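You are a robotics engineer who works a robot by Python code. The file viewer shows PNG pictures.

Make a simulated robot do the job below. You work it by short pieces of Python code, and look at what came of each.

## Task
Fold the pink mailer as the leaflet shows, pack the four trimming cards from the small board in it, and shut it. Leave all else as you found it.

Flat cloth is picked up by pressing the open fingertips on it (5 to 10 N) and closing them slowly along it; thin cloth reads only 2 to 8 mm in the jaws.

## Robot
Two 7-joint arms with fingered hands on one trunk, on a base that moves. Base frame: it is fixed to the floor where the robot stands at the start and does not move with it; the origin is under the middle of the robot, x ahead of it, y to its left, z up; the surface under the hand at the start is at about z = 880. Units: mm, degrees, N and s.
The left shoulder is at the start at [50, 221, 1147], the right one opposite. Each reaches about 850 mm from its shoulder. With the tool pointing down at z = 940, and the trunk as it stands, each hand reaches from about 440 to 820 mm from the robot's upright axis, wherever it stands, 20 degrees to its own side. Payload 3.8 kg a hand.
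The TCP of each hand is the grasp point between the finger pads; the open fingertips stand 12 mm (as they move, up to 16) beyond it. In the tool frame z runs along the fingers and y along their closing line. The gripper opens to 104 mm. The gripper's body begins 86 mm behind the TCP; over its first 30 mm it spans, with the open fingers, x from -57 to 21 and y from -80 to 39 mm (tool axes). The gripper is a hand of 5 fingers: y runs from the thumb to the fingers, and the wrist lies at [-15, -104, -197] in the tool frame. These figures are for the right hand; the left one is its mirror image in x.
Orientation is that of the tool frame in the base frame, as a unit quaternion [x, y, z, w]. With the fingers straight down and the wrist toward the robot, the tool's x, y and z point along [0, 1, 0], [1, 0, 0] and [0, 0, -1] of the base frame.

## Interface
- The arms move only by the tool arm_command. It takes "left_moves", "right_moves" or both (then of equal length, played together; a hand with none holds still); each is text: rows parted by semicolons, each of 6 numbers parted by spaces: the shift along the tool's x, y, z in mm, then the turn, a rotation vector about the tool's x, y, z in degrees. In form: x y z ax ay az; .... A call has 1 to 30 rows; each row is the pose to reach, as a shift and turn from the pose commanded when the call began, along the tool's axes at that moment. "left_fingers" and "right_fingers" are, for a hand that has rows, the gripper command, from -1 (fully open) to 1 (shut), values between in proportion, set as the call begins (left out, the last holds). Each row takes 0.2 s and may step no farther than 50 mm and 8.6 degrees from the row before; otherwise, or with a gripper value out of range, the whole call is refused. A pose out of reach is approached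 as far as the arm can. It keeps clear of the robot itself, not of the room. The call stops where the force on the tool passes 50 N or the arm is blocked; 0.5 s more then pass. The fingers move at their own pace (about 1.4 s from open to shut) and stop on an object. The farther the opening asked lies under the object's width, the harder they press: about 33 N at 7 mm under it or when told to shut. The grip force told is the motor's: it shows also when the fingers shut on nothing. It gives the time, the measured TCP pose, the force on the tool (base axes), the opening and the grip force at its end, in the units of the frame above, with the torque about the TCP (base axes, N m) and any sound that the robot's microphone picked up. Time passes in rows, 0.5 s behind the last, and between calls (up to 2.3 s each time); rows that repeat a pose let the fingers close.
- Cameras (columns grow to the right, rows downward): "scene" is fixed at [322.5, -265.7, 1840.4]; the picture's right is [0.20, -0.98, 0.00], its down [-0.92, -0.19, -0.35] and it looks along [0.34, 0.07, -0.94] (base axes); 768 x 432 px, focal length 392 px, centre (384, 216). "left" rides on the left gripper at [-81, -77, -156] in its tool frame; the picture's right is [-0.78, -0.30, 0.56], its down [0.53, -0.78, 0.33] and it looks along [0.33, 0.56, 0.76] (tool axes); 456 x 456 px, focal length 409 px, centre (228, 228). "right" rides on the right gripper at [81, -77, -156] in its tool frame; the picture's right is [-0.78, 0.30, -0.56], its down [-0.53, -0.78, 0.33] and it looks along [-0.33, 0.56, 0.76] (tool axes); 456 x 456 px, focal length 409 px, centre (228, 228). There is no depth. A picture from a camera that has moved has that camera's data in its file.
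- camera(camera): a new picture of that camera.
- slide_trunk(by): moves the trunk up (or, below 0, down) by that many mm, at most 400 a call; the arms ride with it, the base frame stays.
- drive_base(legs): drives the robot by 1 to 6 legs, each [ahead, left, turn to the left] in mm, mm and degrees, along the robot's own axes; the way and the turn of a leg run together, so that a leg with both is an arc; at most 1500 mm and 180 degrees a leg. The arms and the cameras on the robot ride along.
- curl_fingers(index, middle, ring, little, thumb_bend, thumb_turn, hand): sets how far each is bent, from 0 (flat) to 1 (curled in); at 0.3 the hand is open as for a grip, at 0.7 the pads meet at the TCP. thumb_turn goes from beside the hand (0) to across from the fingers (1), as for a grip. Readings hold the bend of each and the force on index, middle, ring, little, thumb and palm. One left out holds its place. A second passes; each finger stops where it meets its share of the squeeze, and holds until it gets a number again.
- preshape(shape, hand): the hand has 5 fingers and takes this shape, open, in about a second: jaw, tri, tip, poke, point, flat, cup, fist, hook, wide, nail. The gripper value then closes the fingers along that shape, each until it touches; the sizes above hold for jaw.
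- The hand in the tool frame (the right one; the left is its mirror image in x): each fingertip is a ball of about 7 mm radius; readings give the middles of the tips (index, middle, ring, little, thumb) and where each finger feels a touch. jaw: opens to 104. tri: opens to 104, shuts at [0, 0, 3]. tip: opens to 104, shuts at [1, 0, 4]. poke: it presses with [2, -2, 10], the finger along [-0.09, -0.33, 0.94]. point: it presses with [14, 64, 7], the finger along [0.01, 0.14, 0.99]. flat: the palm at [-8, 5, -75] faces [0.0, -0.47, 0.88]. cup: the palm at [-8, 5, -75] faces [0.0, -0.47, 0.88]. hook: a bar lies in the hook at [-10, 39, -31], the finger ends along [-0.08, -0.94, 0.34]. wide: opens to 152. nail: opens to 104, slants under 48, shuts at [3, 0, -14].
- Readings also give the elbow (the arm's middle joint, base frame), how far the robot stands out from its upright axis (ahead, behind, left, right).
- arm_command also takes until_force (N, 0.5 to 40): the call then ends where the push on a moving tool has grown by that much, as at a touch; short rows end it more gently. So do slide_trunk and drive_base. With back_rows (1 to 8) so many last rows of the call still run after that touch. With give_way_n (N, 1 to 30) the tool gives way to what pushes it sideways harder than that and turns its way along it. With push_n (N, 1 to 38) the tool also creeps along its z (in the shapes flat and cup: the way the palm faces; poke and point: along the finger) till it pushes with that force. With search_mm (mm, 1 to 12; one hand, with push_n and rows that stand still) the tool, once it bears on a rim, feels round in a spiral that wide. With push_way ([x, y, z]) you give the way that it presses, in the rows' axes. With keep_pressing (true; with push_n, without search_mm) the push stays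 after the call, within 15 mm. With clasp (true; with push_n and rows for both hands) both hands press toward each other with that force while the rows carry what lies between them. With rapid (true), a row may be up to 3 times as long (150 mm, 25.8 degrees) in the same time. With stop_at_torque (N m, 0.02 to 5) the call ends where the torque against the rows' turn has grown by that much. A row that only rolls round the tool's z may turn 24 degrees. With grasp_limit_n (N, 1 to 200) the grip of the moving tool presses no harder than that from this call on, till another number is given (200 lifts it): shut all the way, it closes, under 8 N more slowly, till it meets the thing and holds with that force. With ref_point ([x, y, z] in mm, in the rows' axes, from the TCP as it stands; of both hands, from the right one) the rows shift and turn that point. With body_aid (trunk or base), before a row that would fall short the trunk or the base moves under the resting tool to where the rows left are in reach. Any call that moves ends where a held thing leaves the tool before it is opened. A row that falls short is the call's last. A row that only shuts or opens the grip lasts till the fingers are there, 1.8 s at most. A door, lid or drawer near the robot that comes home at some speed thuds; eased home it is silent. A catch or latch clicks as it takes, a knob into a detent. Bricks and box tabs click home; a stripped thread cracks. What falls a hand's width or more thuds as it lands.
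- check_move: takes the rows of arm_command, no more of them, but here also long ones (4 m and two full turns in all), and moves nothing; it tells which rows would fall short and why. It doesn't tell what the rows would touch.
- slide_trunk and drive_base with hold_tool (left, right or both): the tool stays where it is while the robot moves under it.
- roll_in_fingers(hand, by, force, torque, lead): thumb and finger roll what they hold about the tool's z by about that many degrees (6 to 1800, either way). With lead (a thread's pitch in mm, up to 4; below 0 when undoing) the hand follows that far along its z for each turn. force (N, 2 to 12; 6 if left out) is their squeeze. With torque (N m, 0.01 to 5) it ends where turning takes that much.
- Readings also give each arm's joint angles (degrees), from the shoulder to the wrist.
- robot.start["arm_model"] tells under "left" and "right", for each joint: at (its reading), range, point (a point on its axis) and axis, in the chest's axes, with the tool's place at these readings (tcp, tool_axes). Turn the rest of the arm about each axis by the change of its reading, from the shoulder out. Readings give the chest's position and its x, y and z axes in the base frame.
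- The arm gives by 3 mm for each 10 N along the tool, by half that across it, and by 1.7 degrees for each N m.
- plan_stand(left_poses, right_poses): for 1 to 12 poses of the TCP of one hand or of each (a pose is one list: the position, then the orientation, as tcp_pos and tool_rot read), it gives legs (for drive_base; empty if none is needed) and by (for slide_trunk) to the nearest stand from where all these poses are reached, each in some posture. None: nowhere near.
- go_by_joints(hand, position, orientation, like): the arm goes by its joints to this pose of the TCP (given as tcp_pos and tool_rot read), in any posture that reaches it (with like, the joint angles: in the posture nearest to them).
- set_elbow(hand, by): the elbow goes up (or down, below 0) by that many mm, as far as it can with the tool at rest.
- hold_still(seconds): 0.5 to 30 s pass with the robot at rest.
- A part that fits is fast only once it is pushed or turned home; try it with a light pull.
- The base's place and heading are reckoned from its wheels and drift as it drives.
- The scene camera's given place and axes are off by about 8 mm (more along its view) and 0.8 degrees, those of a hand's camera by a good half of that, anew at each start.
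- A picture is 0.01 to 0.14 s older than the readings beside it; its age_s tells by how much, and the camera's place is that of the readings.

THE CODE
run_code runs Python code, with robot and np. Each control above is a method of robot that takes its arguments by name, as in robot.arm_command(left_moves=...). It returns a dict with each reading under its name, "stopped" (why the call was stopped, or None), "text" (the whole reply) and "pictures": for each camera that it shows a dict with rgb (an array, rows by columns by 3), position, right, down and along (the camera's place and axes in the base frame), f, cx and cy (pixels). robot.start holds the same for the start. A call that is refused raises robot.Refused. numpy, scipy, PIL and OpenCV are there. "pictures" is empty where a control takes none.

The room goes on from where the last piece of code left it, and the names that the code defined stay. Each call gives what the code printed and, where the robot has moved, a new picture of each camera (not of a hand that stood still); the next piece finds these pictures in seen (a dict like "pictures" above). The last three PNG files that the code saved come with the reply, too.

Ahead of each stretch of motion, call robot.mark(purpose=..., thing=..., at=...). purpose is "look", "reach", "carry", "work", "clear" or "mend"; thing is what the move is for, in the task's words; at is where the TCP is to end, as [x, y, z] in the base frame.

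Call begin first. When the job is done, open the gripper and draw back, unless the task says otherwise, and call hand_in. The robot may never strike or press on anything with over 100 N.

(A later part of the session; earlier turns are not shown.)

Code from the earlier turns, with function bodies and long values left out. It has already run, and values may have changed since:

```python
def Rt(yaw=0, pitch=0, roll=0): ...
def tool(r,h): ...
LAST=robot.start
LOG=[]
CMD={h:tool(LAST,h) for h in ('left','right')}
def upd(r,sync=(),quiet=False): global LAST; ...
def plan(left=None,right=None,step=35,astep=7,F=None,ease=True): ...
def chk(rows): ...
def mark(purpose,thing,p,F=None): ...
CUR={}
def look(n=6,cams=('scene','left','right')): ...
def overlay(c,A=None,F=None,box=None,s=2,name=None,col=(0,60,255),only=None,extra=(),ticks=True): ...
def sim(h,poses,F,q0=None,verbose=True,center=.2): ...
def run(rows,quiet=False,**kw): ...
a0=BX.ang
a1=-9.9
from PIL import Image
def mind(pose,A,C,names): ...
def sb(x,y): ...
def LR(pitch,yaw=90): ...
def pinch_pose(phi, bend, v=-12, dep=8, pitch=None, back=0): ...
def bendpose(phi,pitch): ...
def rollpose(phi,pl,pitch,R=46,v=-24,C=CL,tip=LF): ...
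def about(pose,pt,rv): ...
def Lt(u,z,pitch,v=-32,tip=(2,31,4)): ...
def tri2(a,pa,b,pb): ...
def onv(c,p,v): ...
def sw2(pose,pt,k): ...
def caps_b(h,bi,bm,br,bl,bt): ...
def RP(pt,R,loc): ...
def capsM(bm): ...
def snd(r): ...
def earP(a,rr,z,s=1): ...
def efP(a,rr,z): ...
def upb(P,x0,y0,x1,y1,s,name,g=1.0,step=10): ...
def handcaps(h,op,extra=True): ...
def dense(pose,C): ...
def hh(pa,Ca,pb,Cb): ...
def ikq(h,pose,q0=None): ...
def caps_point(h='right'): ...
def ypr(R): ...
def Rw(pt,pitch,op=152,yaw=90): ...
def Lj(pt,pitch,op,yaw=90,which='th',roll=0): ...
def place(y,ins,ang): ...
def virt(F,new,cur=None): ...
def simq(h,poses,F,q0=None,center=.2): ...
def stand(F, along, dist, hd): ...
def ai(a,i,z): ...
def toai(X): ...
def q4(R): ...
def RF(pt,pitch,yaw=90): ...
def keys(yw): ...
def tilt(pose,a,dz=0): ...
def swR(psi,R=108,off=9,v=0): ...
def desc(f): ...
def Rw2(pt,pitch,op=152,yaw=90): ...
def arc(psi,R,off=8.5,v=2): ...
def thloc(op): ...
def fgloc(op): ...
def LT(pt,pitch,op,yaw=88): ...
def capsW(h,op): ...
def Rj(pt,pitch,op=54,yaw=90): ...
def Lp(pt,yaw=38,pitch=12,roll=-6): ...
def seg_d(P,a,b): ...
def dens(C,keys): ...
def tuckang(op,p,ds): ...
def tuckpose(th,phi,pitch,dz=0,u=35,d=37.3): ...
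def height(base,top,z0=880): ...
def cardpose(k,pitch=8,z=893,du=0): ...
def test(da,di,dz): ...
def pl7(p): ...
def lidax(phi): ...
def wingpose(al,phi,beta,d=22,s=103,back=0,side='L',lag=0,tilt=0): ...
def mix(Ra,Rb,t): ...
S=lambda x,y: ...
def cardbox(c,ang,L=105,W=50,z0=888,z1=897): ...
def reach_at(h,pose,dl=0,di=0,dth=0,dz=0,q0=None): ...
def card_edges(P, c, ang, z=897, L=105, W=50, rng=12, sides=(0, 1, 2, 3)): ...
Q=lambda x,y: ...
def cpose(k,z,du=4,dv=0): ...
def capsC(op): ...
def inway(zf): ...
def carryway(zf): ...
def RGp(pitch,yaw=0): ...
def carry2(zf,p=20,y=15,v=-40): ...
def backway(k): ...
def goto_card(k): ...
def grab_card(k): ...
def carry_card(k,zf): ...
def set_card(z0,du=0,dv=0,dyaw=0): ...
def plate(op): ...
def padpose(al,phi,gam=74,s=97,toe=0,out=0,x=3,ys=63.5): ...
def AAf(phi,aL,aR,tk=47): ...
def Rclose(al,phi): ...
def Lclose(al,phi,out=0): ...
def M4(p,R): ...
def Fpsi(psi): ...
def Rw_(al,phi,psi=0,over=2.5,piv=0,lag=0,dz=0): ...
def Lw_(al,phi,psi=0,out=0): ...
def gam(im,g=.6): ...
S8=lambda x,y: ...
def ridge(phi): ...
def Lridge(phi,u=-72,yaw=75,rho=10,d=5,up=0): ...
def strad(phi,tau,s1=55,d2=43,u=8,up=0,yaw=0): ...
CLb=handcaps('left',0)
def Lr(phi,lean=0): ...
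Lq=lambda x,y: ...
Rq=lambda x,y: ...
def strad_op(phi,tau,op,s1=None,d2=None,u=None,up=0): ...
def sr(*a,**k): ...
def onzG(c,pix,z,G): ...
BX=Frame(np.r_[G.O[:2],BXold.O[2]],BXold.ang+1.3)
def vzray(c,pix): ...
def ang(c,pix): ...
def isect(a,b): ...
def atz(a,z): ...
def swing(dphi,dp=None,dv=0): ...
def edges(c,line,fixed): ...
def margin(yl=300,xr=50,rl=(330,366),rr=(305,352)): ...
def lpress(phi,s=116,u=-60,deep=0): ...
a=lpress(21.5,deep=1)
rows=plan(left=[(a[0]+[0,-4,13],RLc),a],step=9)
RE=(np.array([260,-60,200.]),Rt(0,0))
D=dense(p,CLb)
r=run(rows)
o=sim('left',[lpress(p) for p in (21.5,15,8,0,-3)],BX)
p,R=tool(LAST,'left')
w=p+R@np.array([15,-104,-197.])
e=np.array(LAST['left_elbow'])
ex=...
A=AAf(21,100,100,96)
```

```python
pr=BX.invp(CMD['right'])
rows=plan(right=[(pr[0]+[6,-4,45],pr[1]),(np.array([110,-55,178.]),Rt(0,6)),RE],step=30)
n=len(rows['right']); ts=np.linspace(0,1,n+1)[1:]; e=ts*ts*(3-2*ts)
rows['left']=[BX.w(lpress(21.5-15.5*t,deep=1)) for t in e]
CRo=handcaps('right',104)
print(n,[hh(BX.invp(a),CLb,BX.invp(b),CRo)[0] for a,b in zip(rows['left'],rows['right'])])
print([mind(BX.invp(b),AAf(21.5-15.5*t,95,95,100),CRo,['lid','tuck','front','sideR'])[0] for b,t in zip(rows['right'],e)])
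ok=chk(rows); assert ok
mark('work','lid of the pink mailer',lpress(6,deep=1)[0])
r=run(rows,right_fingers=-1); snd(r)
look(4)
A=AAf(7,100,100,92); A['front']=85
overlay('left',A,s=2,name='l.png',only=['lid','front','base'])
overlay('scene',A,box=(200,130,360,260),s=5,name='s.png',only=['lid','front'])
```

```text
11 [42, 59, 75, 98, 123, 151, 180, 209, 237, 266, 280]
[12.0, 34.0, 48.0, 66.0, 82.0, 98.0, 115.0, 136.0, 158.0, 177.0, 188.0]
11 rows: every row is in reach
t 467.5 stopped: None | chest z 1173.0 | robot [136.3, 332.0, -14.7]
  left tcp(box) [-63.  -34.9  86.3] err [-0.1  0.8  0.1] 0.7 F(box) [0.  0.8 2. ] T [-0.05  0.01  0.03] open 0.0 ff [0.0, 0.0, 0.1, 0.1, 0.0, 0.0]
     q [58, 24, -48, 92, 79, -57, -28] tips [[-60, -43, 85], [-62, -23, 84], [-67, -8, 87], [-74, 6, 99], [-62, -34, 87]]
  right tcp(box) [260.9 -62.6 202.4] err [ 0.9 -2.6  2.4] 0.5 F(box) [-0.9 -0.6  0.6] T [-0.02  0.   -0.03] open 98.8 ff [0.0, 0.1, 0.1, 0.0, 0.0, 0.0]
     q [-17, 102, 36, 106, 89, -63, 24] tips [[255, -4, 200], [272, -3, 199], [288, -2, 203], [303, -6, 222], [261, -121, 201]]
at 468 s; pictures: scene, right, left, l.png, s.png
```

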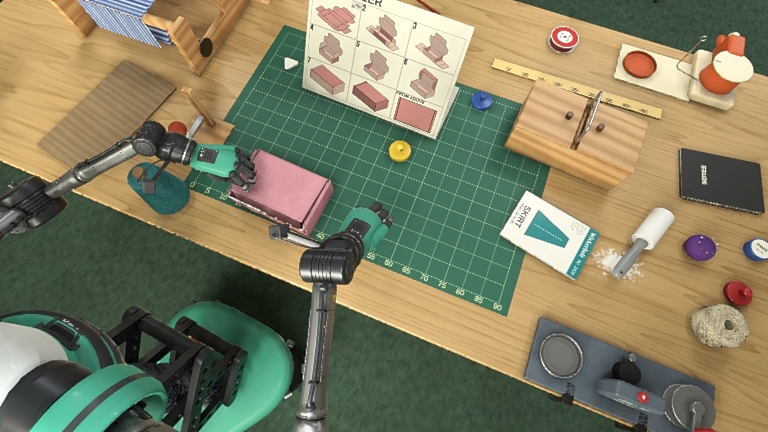

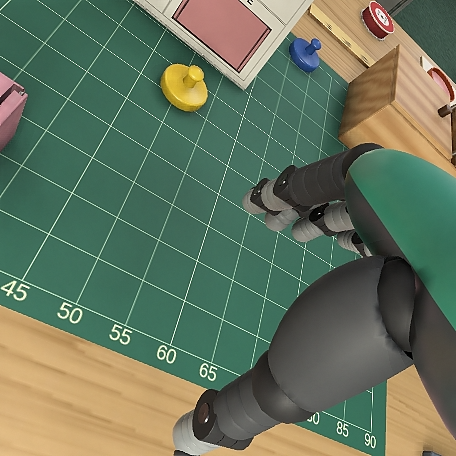

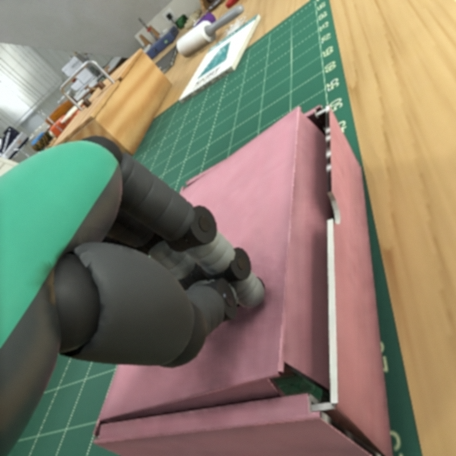

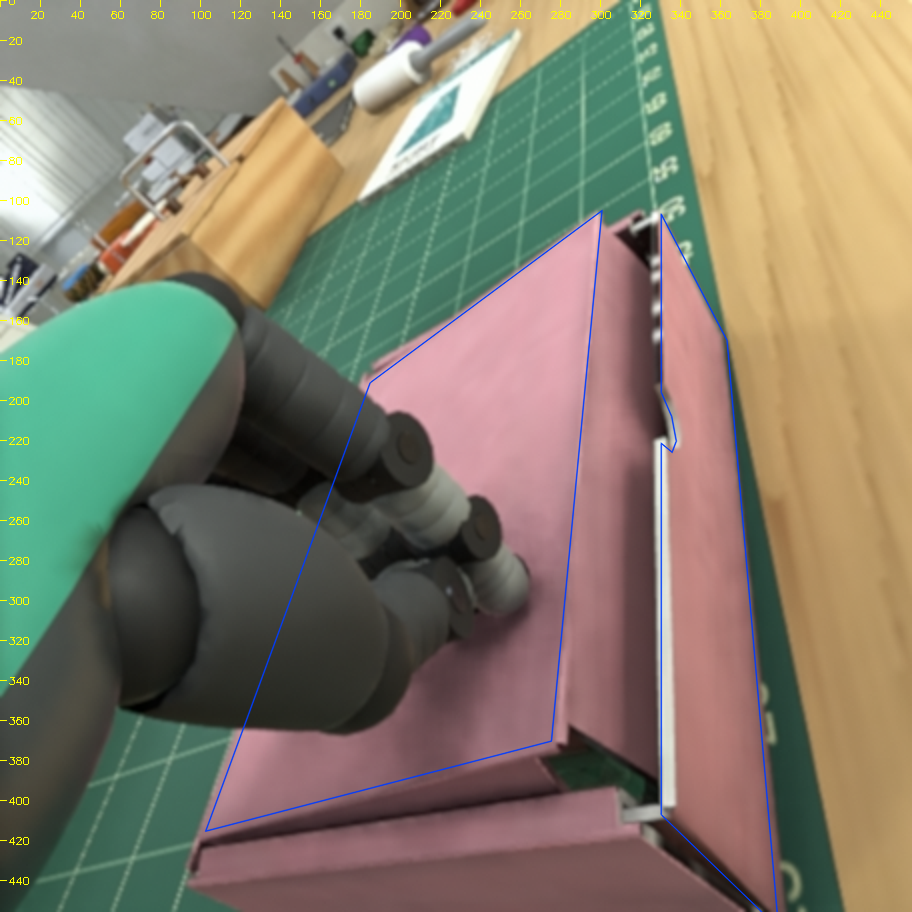

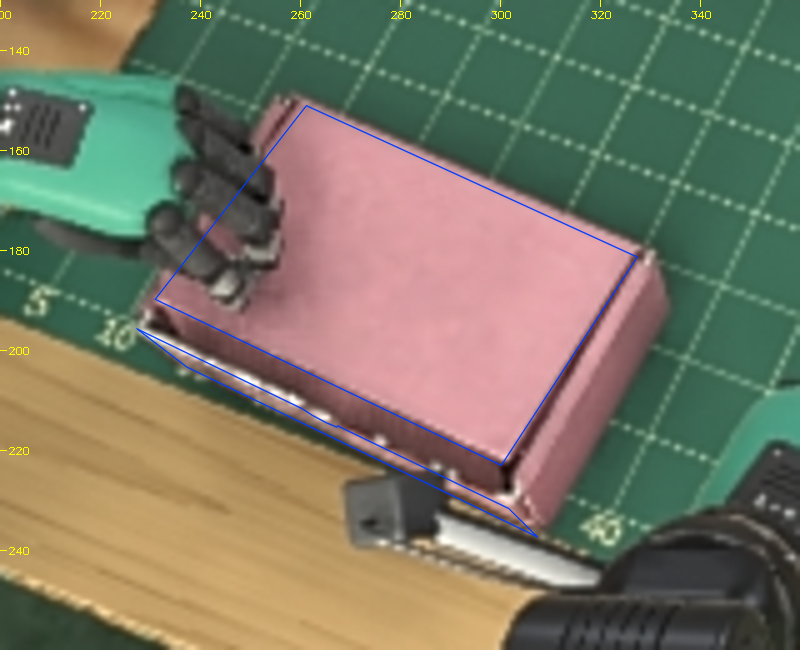

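```python
rows={'left':[BX.w(lpress(p,deep=1)) for p in (4.5,3,1.5,0,-1,-2,-2.5)]}
mark('work','lid of the pink mailer',lpress(-2.5,deep=1)[0])
r=run(rows,until_force=7); snd(r)
look(4)
A=AAf(0,100,100,88); A['front']=85
overlay('left',A,s=2,name='l.png',only=['lid','front','base'])
overlay('scene',None,box=(200,130,360,260),s=5,name='s.png')
```

```text
t 469.1 stopped: None | chest z 1173.1 | robot [136.3, 332.0, -14.7]
  left tcp(box) [-64.4 -36.5  73.2] err [-1.4  1.1  2.7] 0.5 F(box) [ 0.4 -0.4  2.3] T [ 0.02 -0.05  0.02] open 0.0 ff [0.0, 0.1, 0.1, 0.1, 0.0, 0.0]
     q [56, 24, -48, 92, 79, -56, -29] tips [[-61, -45, 71], [-64, -24, 71], [-69, -10, 74], [-76, 5, 86], [-62, -36, 76]]
  right tcp(box) [259.9 -62.1 202.6] err [-0.1 -2.1  2.6] 0.5 F(box) [-0.6  0.2  1.4] T [ 0.   -0.02  0.03] open 98.8 ff [0.0, 0.0, 0.1, 0.0, 0.1, 0.0]
     q [-17, 102, 36, 106, 89, -63, 24] tips [[254, -4, 200], [271, -2, 199], [287, -2, 204], [302, -5, 223], [260, -121, 201]]
EXTRA: {'the left forearm leant on something, up to 6 N': ''}
at 469 s; pictures: scene, left, l.png, s.png
```

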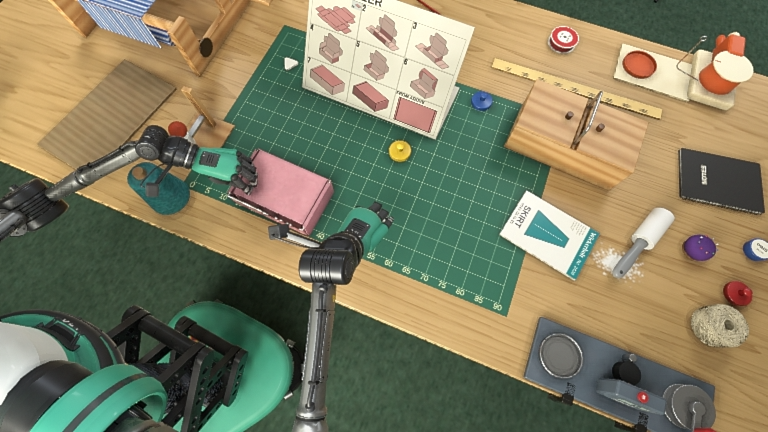

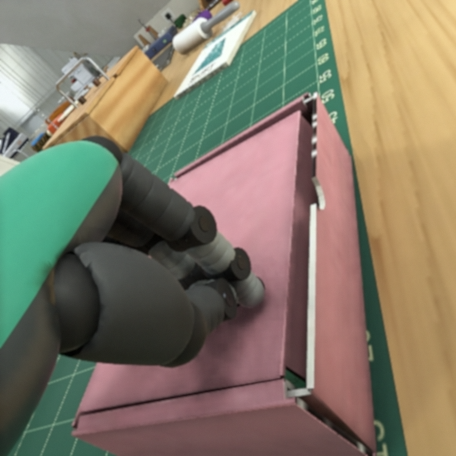

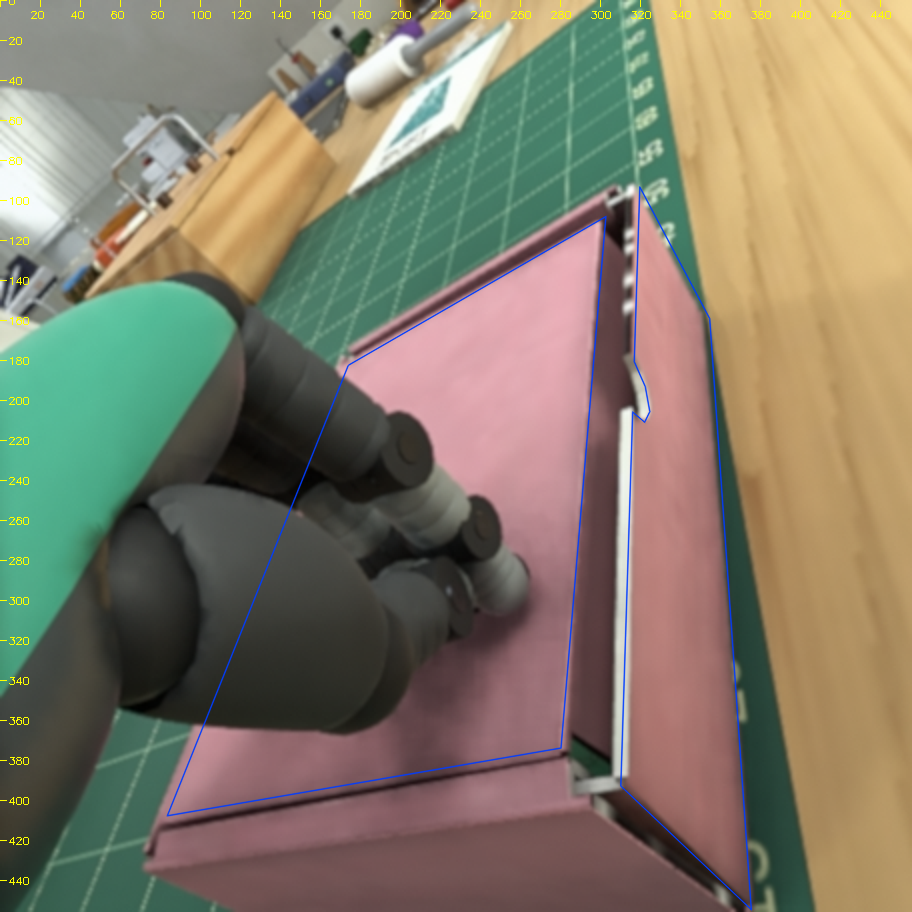

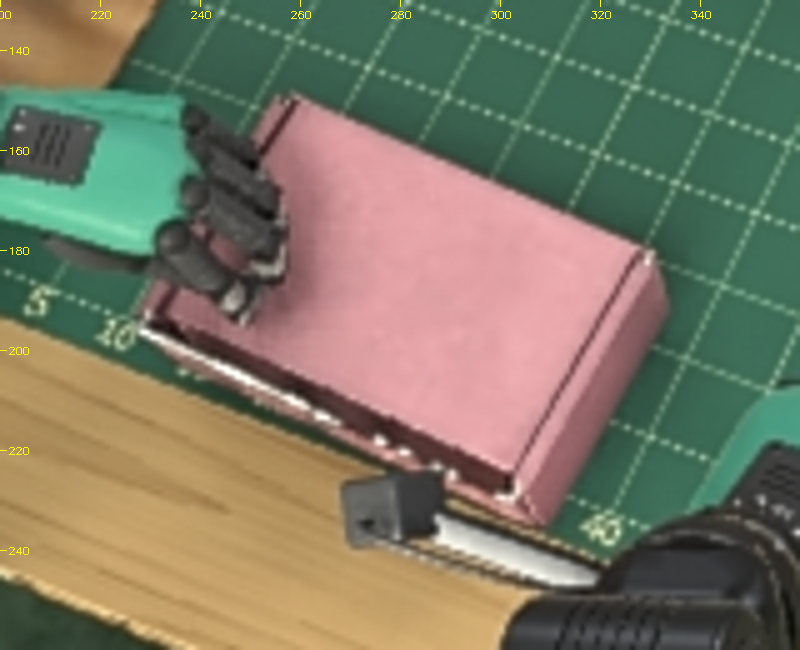

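```python
print(LAST['text'])
p,R=tool(LAST,'left'); w=p+R@np.array([15,-104,-197.]); e=np.array(LAST['left_elbow']); print(BX.inv(w).round(),BX.inv(e).round())
now=CUR['scene']['rgb']; st=robot.start['pictures']['scene']['rgb']
prev=LOG[-3]['pictures']['scene']['rgb'] if LOG[-3].get('pictures') else st
b=(slice(80,240),slice(20,260))
im=np.vstack([np.hstack([st[b],prev[b]]),np.hstack([now[b],np.clip(np.abs(now[b].astype(int)-prev[b])*3,0,255).astype(np.uint8)])])
Image.fromarray(im).resize((im.shape[1]*3,im.shape[0]*3),Image.BICUBIC).save('s.png')
```

```text
time_s: 469.1
left_tcp_pos: [635.5, 134.8, 954.6]
left_tool_rot: [0.98, 0.027, -0.001, 0.195]
left_wrist_force: [-0.5, -0.3, 2.3]
left_wrist_torque: [-0.05, -0.01, 0.02]
left_opening: 0.0
left_gripper_force: 20.3
left_shape: jaw
left_bend: [0.72, 0.71, 0.71, 0.71, 0.76, 1.0]
left_finger forces: [0.0, 0.1, 0.1, 0.1, 0.0, 0.0]
left_fingertips: [[-8.9, -0.3, 1.9], [12.0, 2.6, 2.9], [27.1, 3.7, 0.3], [42.6, 6.1, -12.4], [-0.6, 3.5, -1.1]]
left_joint angles: [56.2, 24.2, -47.8, 92.0, 78.7, -55.7, -28.8]
left_elbow: [474.2, 572.3, 1001.9]
right_tcp_pos: [534.1, -174.3, 1084.0]
right_tool_rot: [0.786, 0.618, 0.002, 0.004]
right_wrist_force: [0.3, 0.5, 1.4]
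right_wrist_torque: [-0.02, 0.0, 0.03]
right_opening: 98.8
right_gripper_force: 0.0
right_shape: jaw
right_bend: [0.3, 0.3, 0.3, 0.3, 0.34, 0.97]
right_finger forces: [0.0, 0.0, 0.1, 0.0, 0.1, 0.0]
right_fingertips: [[5.9, 58.1, 3.0], [-10.8, 59.7, 4.2], [-27.0, 60.4, -0.3], [-42.2, 57.2, -19.4], [0.3, -58.9, 1.4]]
right_joint angles: [-17.3, 102.3, 35.7, 105.6, 89.2, -62.7, 24.5]
right_elbow: [100.6, -178.2, 1233.1]
left joints allow a turn about the tool's z of: [140.0, -190.0]
the left forearm leant on something, up to 6 N
trunk travel left (down, up): [-245.0, 211.0]
robot x, y, heading: [136.3, 332.0, -14.7]
stands out: [594.0, 361.0, 399.0, 572.0]
chest position: [138.1, 330.2, 1173.1]
chest axes: [[0.9607, -0.2513, -0.1179], [0.2531, 0.9674, 0.0001], [0.1141, -0.0299, 0.993]]
[-233.  -70.  215.] [-451. -296.  121.]
at 469 s; pictures: s.png
```

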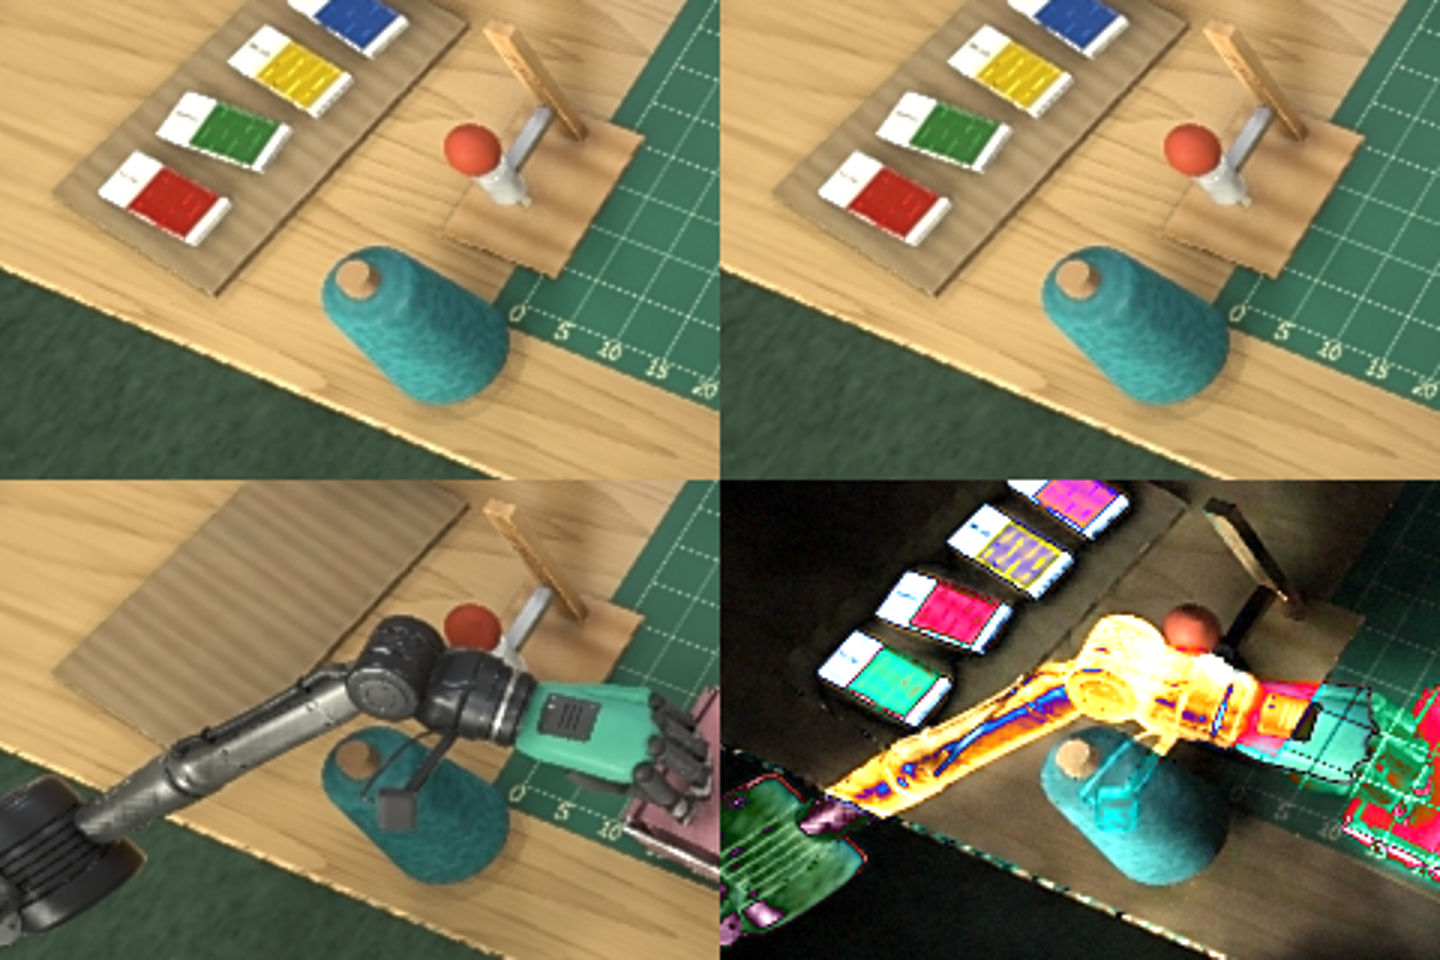

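```python
pl=BX.invp(CMD['left'])
rows=plan(left=[(pl[0]+[0,0,20],pl[1]),(pl[0]+[-10,-4,62],pl[1])],step=16)
assert chk(rows)
mark('clear','lid of the pink mailer',pl[0]+[-10,-4,62])
r=run(rows); snd(r)
look(6)
A=AAf(0,100,100,88); A['front']=85
overlay('left',A,s=2,name='l.png',only=['lid','front','base'])
overlay('scene',None,box=(200,130,360,260),s=5,name='s.png')
```

```text
5 rows: every row is in reach
t 470.5 stopped: None | chest z 1173.0 | robot [136.3, 332.0, -14.7]
  left tcp(box) [-74.1 -40.3 132.2] err [-1.1  1.3 -0.3] 0.7 F(box) [ 0.3 -0.   0. ] T [ 0.01 -0.01  0.03] open 0.0 ff [0.1, 0.0, 0.0, 0.1, 0.0, 0.0]
     q [62, 26, -46, 95, 81, -60, -23] tips [[-71, -49, 131], [-74, -29, 129], [-79, -13, 133], [-86, 1, 145], [-71, -40, 135]]
  right tcp(box) [260.  -61.8 202.4] err [ 0.  -1.8  2.4] 0.5 F(box) [-1.  -0.6 -0.1] T [ 0.02 -0.    0.03] open 98.8 ff [0.0, 0.1, 0.0, 0.1, 0.0, 0.0]
     q [-17, 102, 36, 106, 89, -63, 24] tips [[254, -4, 200], [271, -2, 199], [287, -1, 203], [302, -5, 222], [260, -121, 201]]
EXTRA: {'the left forearm leant on something, up to 11 N': ''}
at 471 s; pictures: scene, left, l.png, s.png
```

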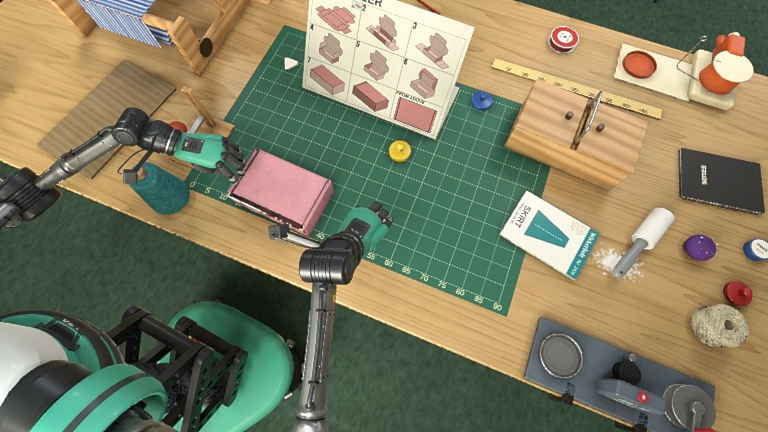

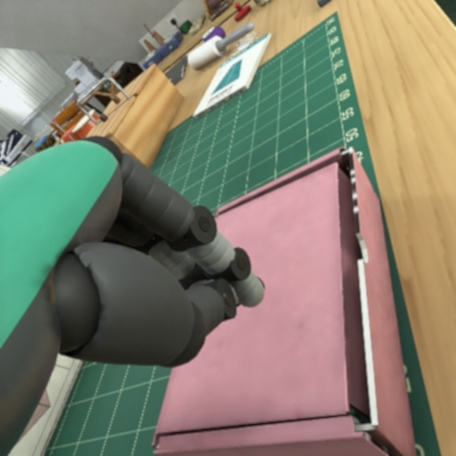

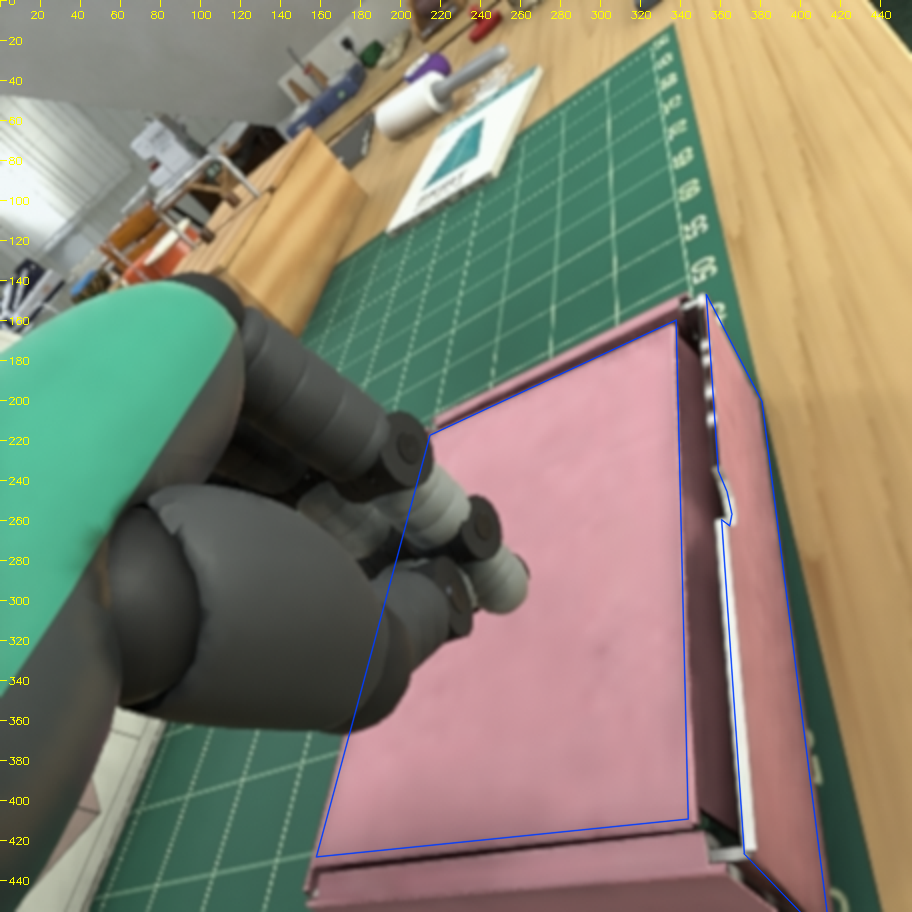

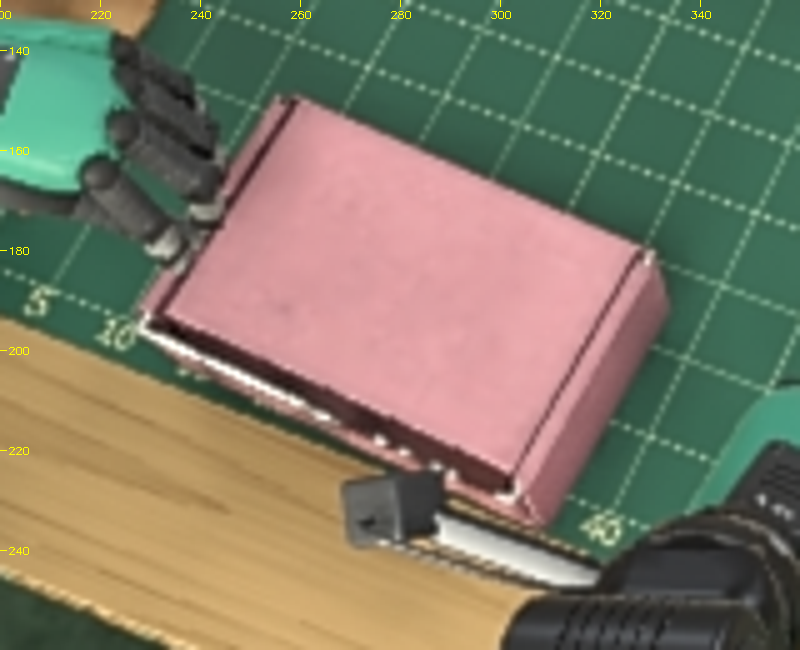

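```python
pl=BX.invp(CMD['left'])
LE=(np.array([-170,-75,225.]),pl[1])
rows=plan(left=[(pl[0]+[-25,-8,42],pl[1]),LE],step=26)
assert chk(rows)
mark('clear','pink mailer',LE[0])
r=run(rows,left_fingers=-1); snd(r)
look(6)
overlay('left',None,s=2,name='l.png',ticks=False)
overlay('scene',None,box=(200,130,360,260),s=5,name='s.png')
now=CUR['scene']['rgb']; st=robot.start['pictures']['scene']['rgb']
Image.fromarray(np.vstack([st,now])).resize((1152,1296),Image.BICUBIC).save('cmp.png')
```

```text
7 rows: every row is in reach
t 472.4 stopped: None | chest z 1173.0 | robot [136.3, 332.0, -14.7]
  left tcp(box) [-169.8  -74.   224.7] err [ 0.2  1.  -0.3] 0.5 F(box) [ 0.1  0.  -0.4] T [ 0.01 -0.02  0.  ] open 97.9 ff [0.0, 0.0, 0.0, 0.0, 0.0, 0.0]
     q [64, 39, -34, 106, 93, -72, -20] tips [[-116, -65, 244], [-120, -48, 243], [-125, -32, 246], [-141, -20, 262], [-221, -90, 200]]
  right tcp(box) [260.1 -61.6 202.1] err [ 0.1 -1.6  2.1] 0.5 F(box) [ 0.2 -0.   0.3] T [0.02 0.03 0.  ] open 98.8 ff [0.0, 0.0, 0.1, 0.0, 0.1, 0.0]
     q [-17, 102, 36, 106, 89, -63, 24] tips [[254, -4, 200], [271, -2, 198], [287, -1, 203], [302, -5, 222], [260, -121, 200]]
at 480 s; pictures: scene, left, l.png, s.png, cmp.png
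```

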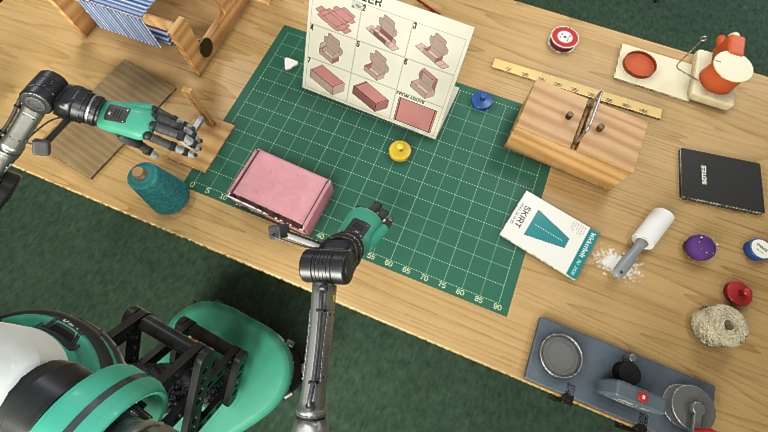

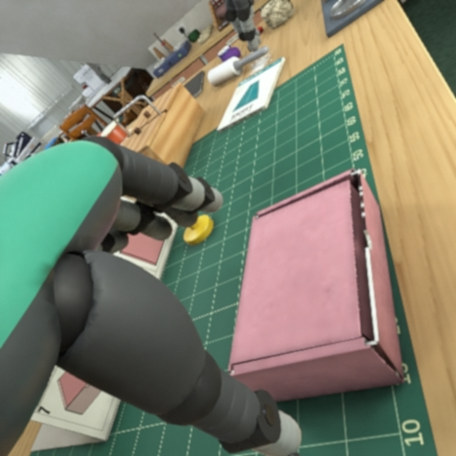

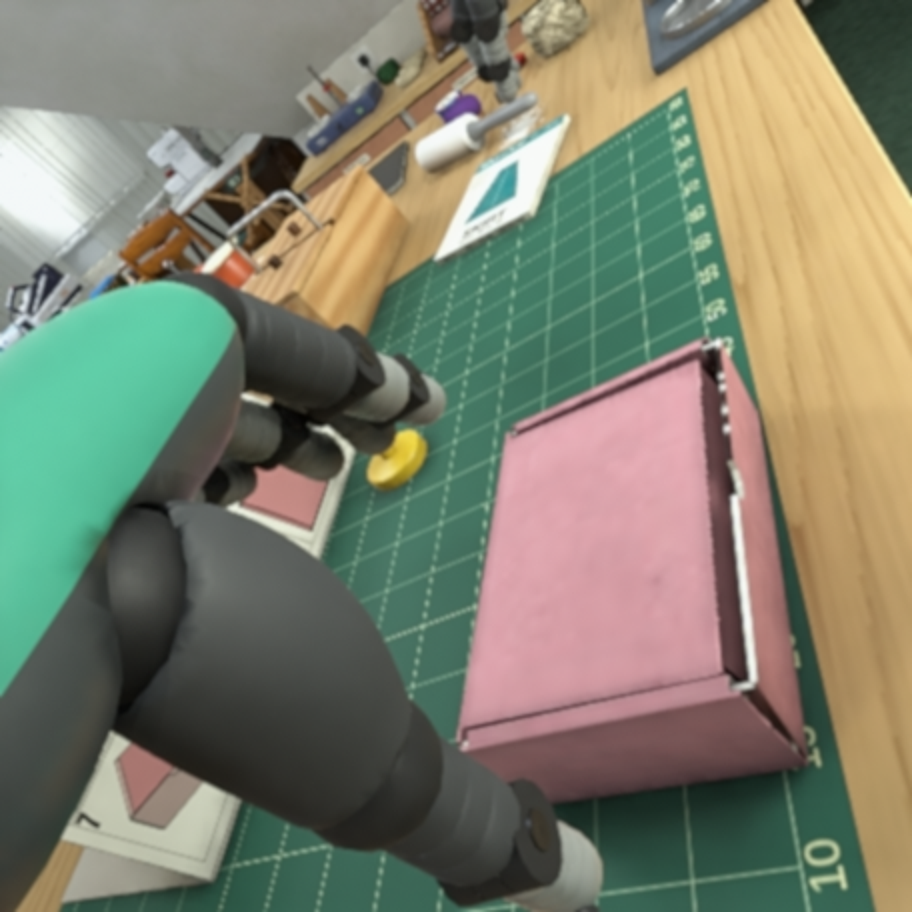

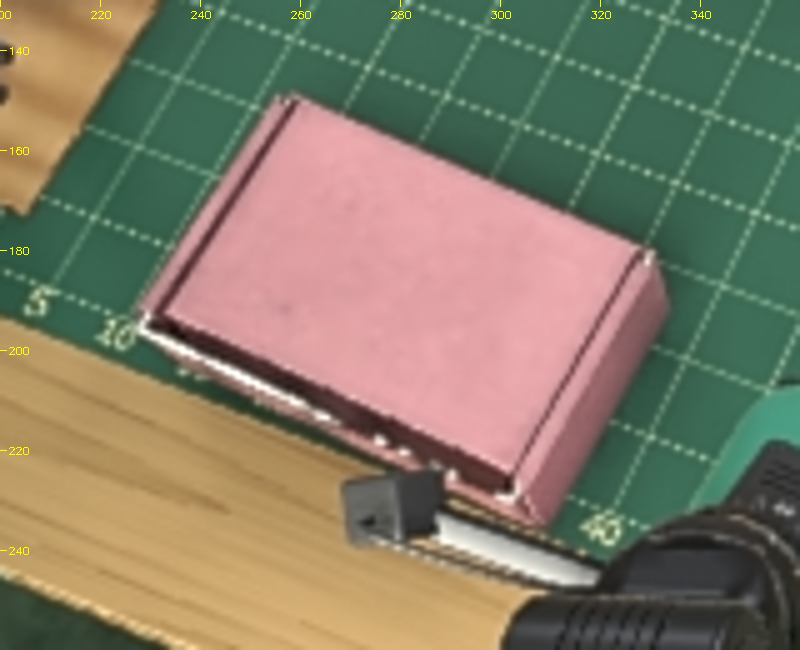

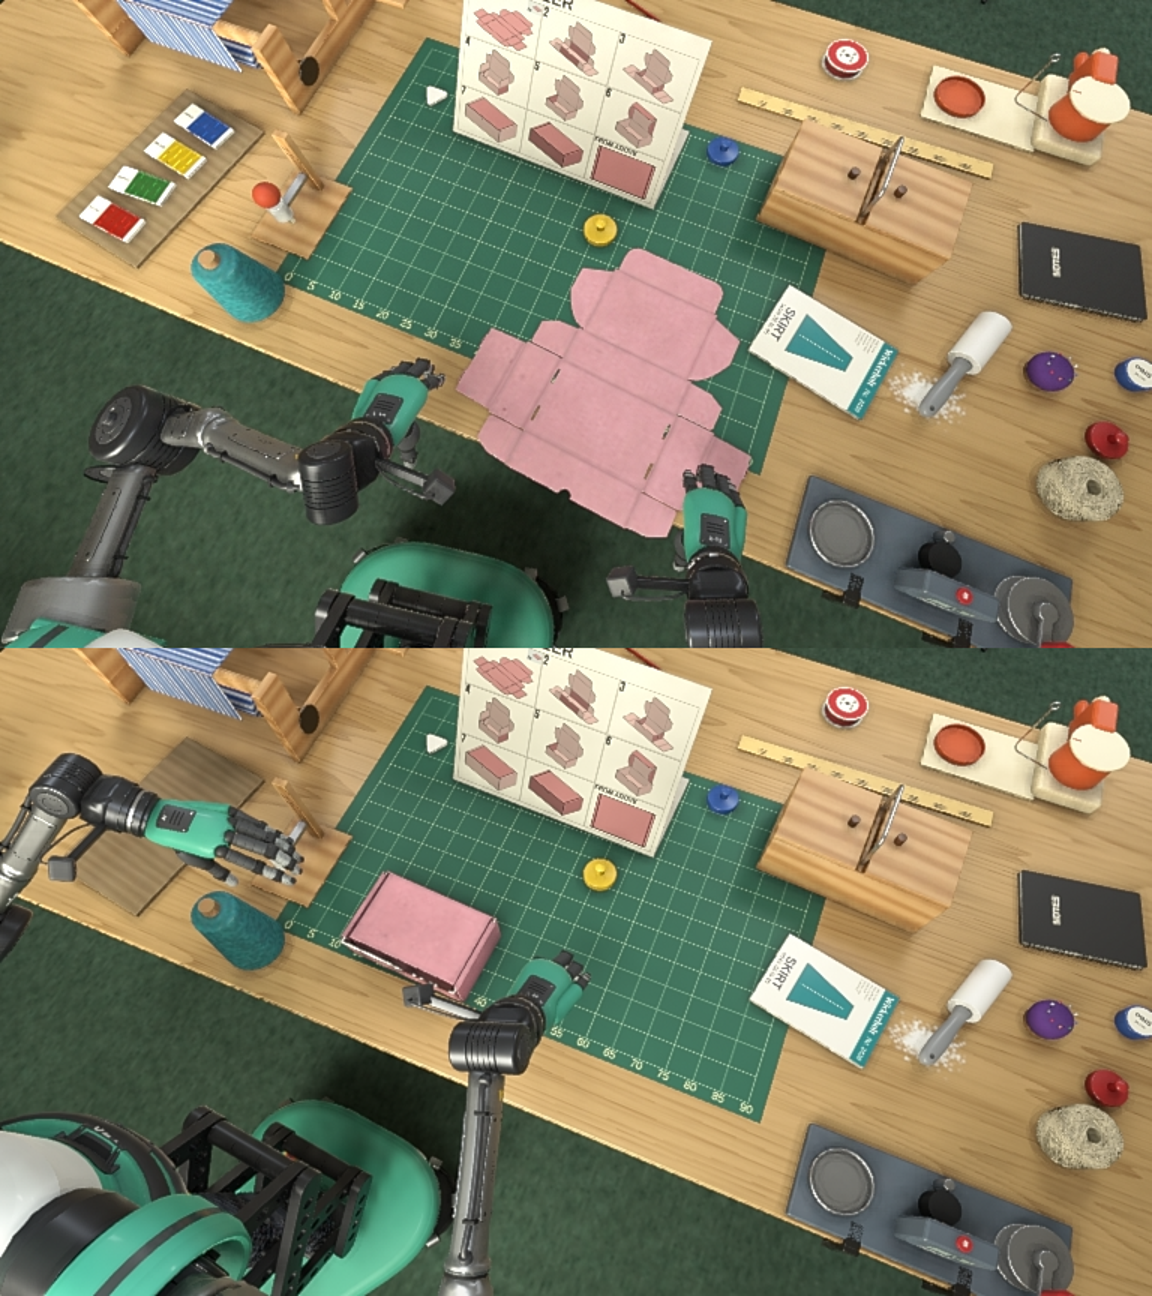

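```python
a0=CUR['left']['rgb'].copy(); s0=CUR['scene']['rgb'].copy(); e0=LAST['pictures']['left']['rgb']
r=robot.hold_still(seconds=4); upd(r,quiet=True)
look(8)
a1=CUR['left']['rgb']
b=(slice(155,420),slice(215,420))
im=np.hstack([e0[b],a1[b],np.clip(np.abs(a1[b].astype(int)-a0[b])*4,0,255).astype(np.uint8)])
Image.fromarray(im).resize((im.shape[1]*2,im.shape[0]*2),Image.BICUBIC).save('cmp.png')
overlay('left',None,box=(215,155,420,420),s=5,name='l.png')
print(np.abs(CUR['scene']['rgb'].astype(int)-s0).mean(2).max(), r['text'][-400:])
```

```text
Traceback (most recent call last):
  File "code380", line 1, in <module>
    a0=CUR['left']['rgb'].copy(); s0=CUR['scene']['rgb'].copy(); e0=LAST['pictures']['left']['rgb']
                                                                    ~~~~~~~~~~~~~~~~^^^^^^^^
KeyError: 'left'
at 480 s; pictures: none, as the robot has not moved
```

```python
a0=CUR['left']['rgb'].copy(); s0=CUR['scene']['rgb'].copy()
r=robot.hold_still(seconds=3); upd(r,quiet=True)
look(8)
a1=CUR['left']['rgb']
b=(slice(155,420),slice(215,420))
im=np.hstack([a0[b],a1[b],np.clip(np.abs(a1[b].astype(int)-a0[b])*4,0,255).astype(np.uint8)])
Image.fromarray(im).resize((im.shape[1]*2,im.shape[0]*2),Image.BICUBIC).save('cmp.png')
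overlay('left',None,box=(215,155,420,420),s=5,name='l.png')
print(np.abs(CUR['scene']['rgb'].astype(int)-s0).mean(2).max(), r['text'][-500:])
```

```text
40.333333333333336  0.0, 0.0, 0.1]
right_fingertips: [[5.9, 58.1, 3.0], [-10.8, 59.7, 4.2], [-27.0, 60.4, -0.3], [-42.2, 57.2, -19.4], [0.3, -58.9, 1.4]]
right_joint angles: [-17.3, 102.3, 35.7, 105.6, 89.2, -62.7, 24.5]
right_elbow: [104.4, -181.8, 1233.3]
trunk travel left (down, up): [-245.0, 211.0]
robot x, y, heading: [136.3, 332.0, -14.7]
stands out: [590.0, 361.0, 469.0, 572.0]
chest position: [138.6, 330.1, 1173.0]
chest axes: [[0.9606, -0.2513, -0.1185], [0.2531, 0.9674, 0.0001], [0.1146, -0.0301, 0.993]]
at 495 s; pictures: scene, cmp.png, l.png
```

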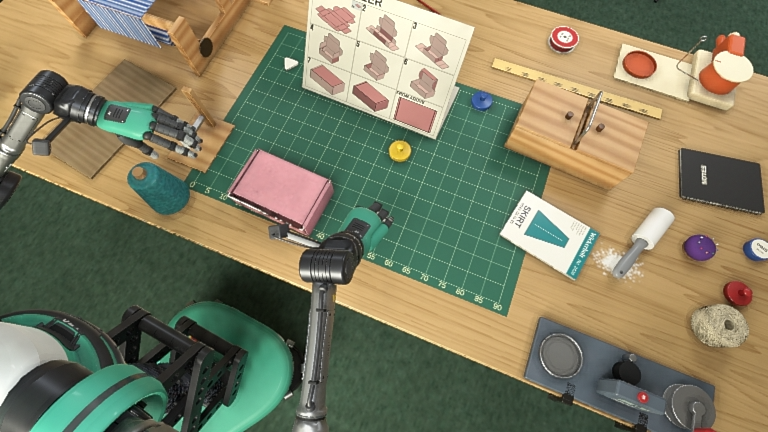

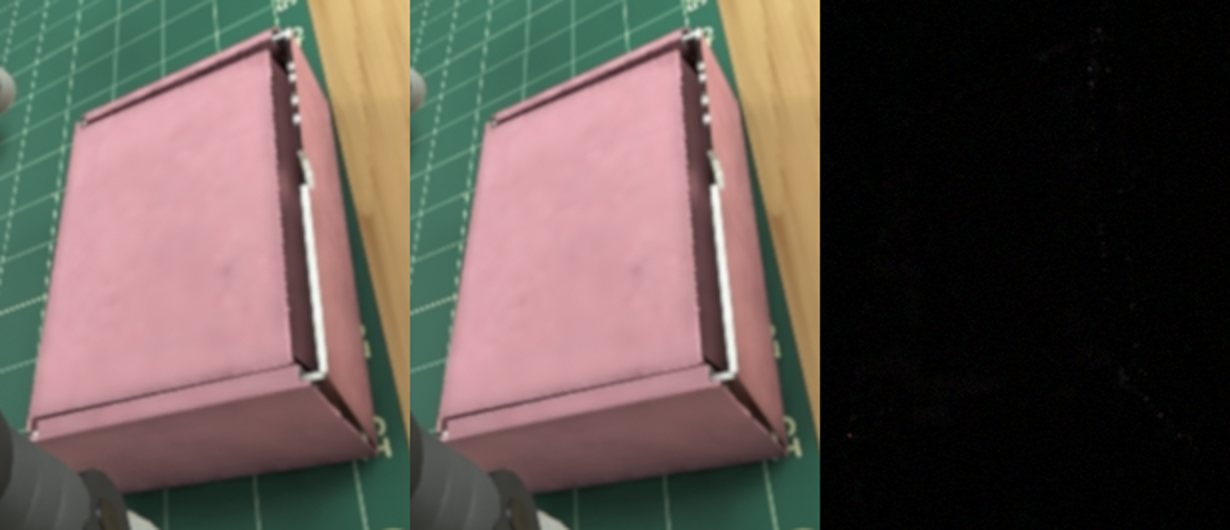

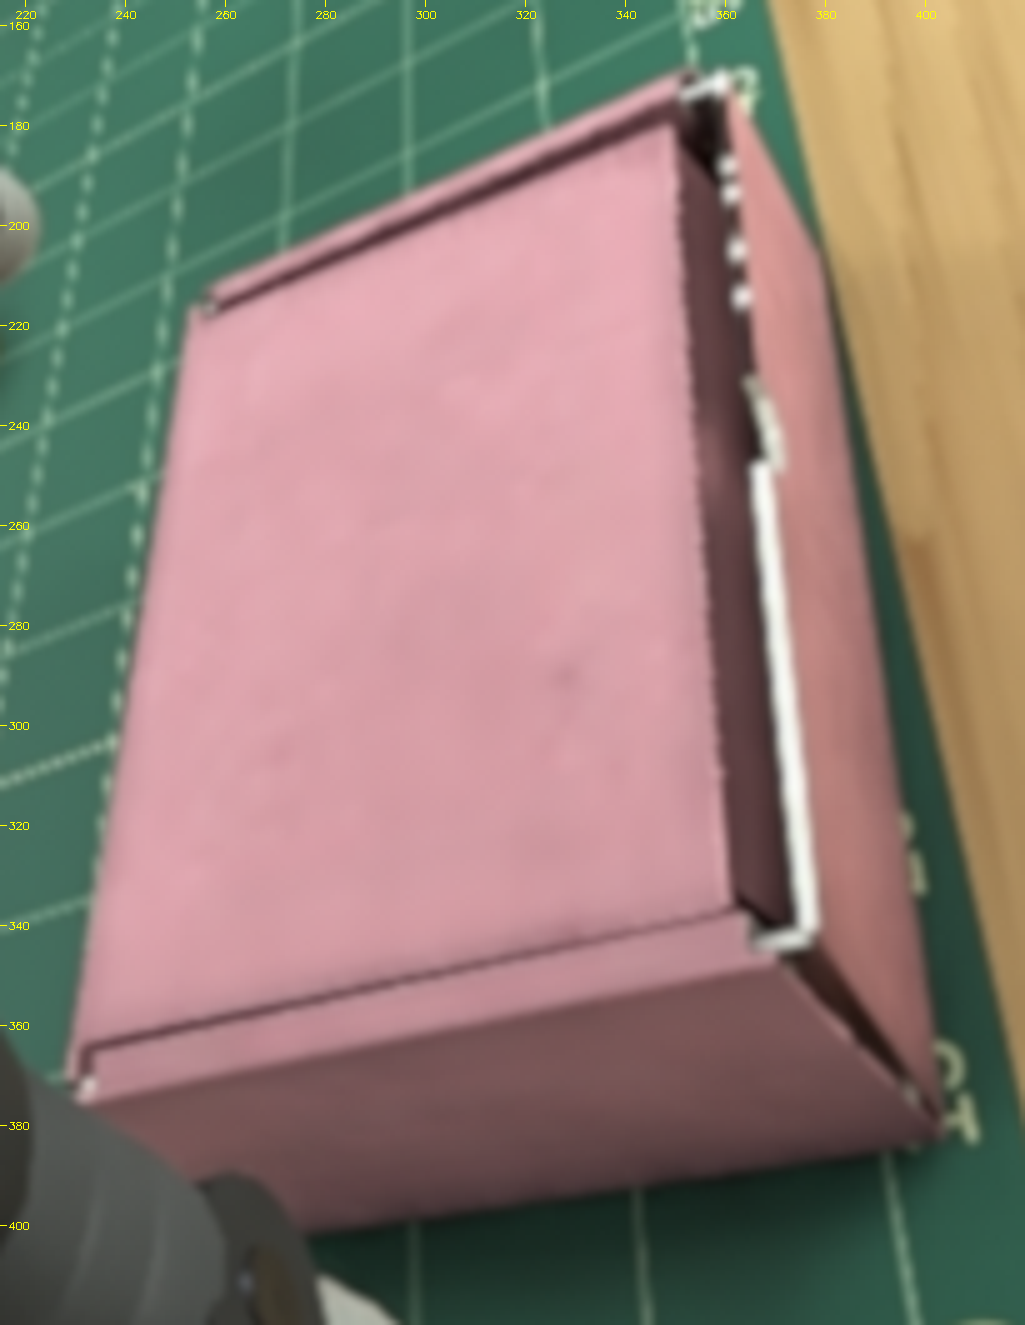

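```python
d=np.abs(CUR['scene']['rgb'].astype(int)-s0).mean(2)
ys,xs=np.where(d>15); print(len(xs), (xs.min(),xs.max(),ys.min(),ys.max()) if len(xs) else None)
st=robot.start['pictures']['scene']['rgb']; now=CUR['scene']['rgb']
d2=np.abs(now.astype(float)*st.mean()/now.mean()-st).mean(2)
Image.fromarray(np.vstack([np.clip(d*8,0,255),np.clip(d2*3,0,255)]).astype(np.uint8)).resize((1152,1296)).save('cmp.png')
b=(slice(70,230),slice(110,260))
im=np.hstack([st[b],now[b]]); Image.fromarray(im).resize((im.shape[1]*4,im.shape[0]*4),Image.BICUBIC).save('s.png')
```

```text
24 (np.int64(0), np.int64(568), np.int64(93), np.int64(405))
at 495 s; pictures: cmp.png, s.png
```

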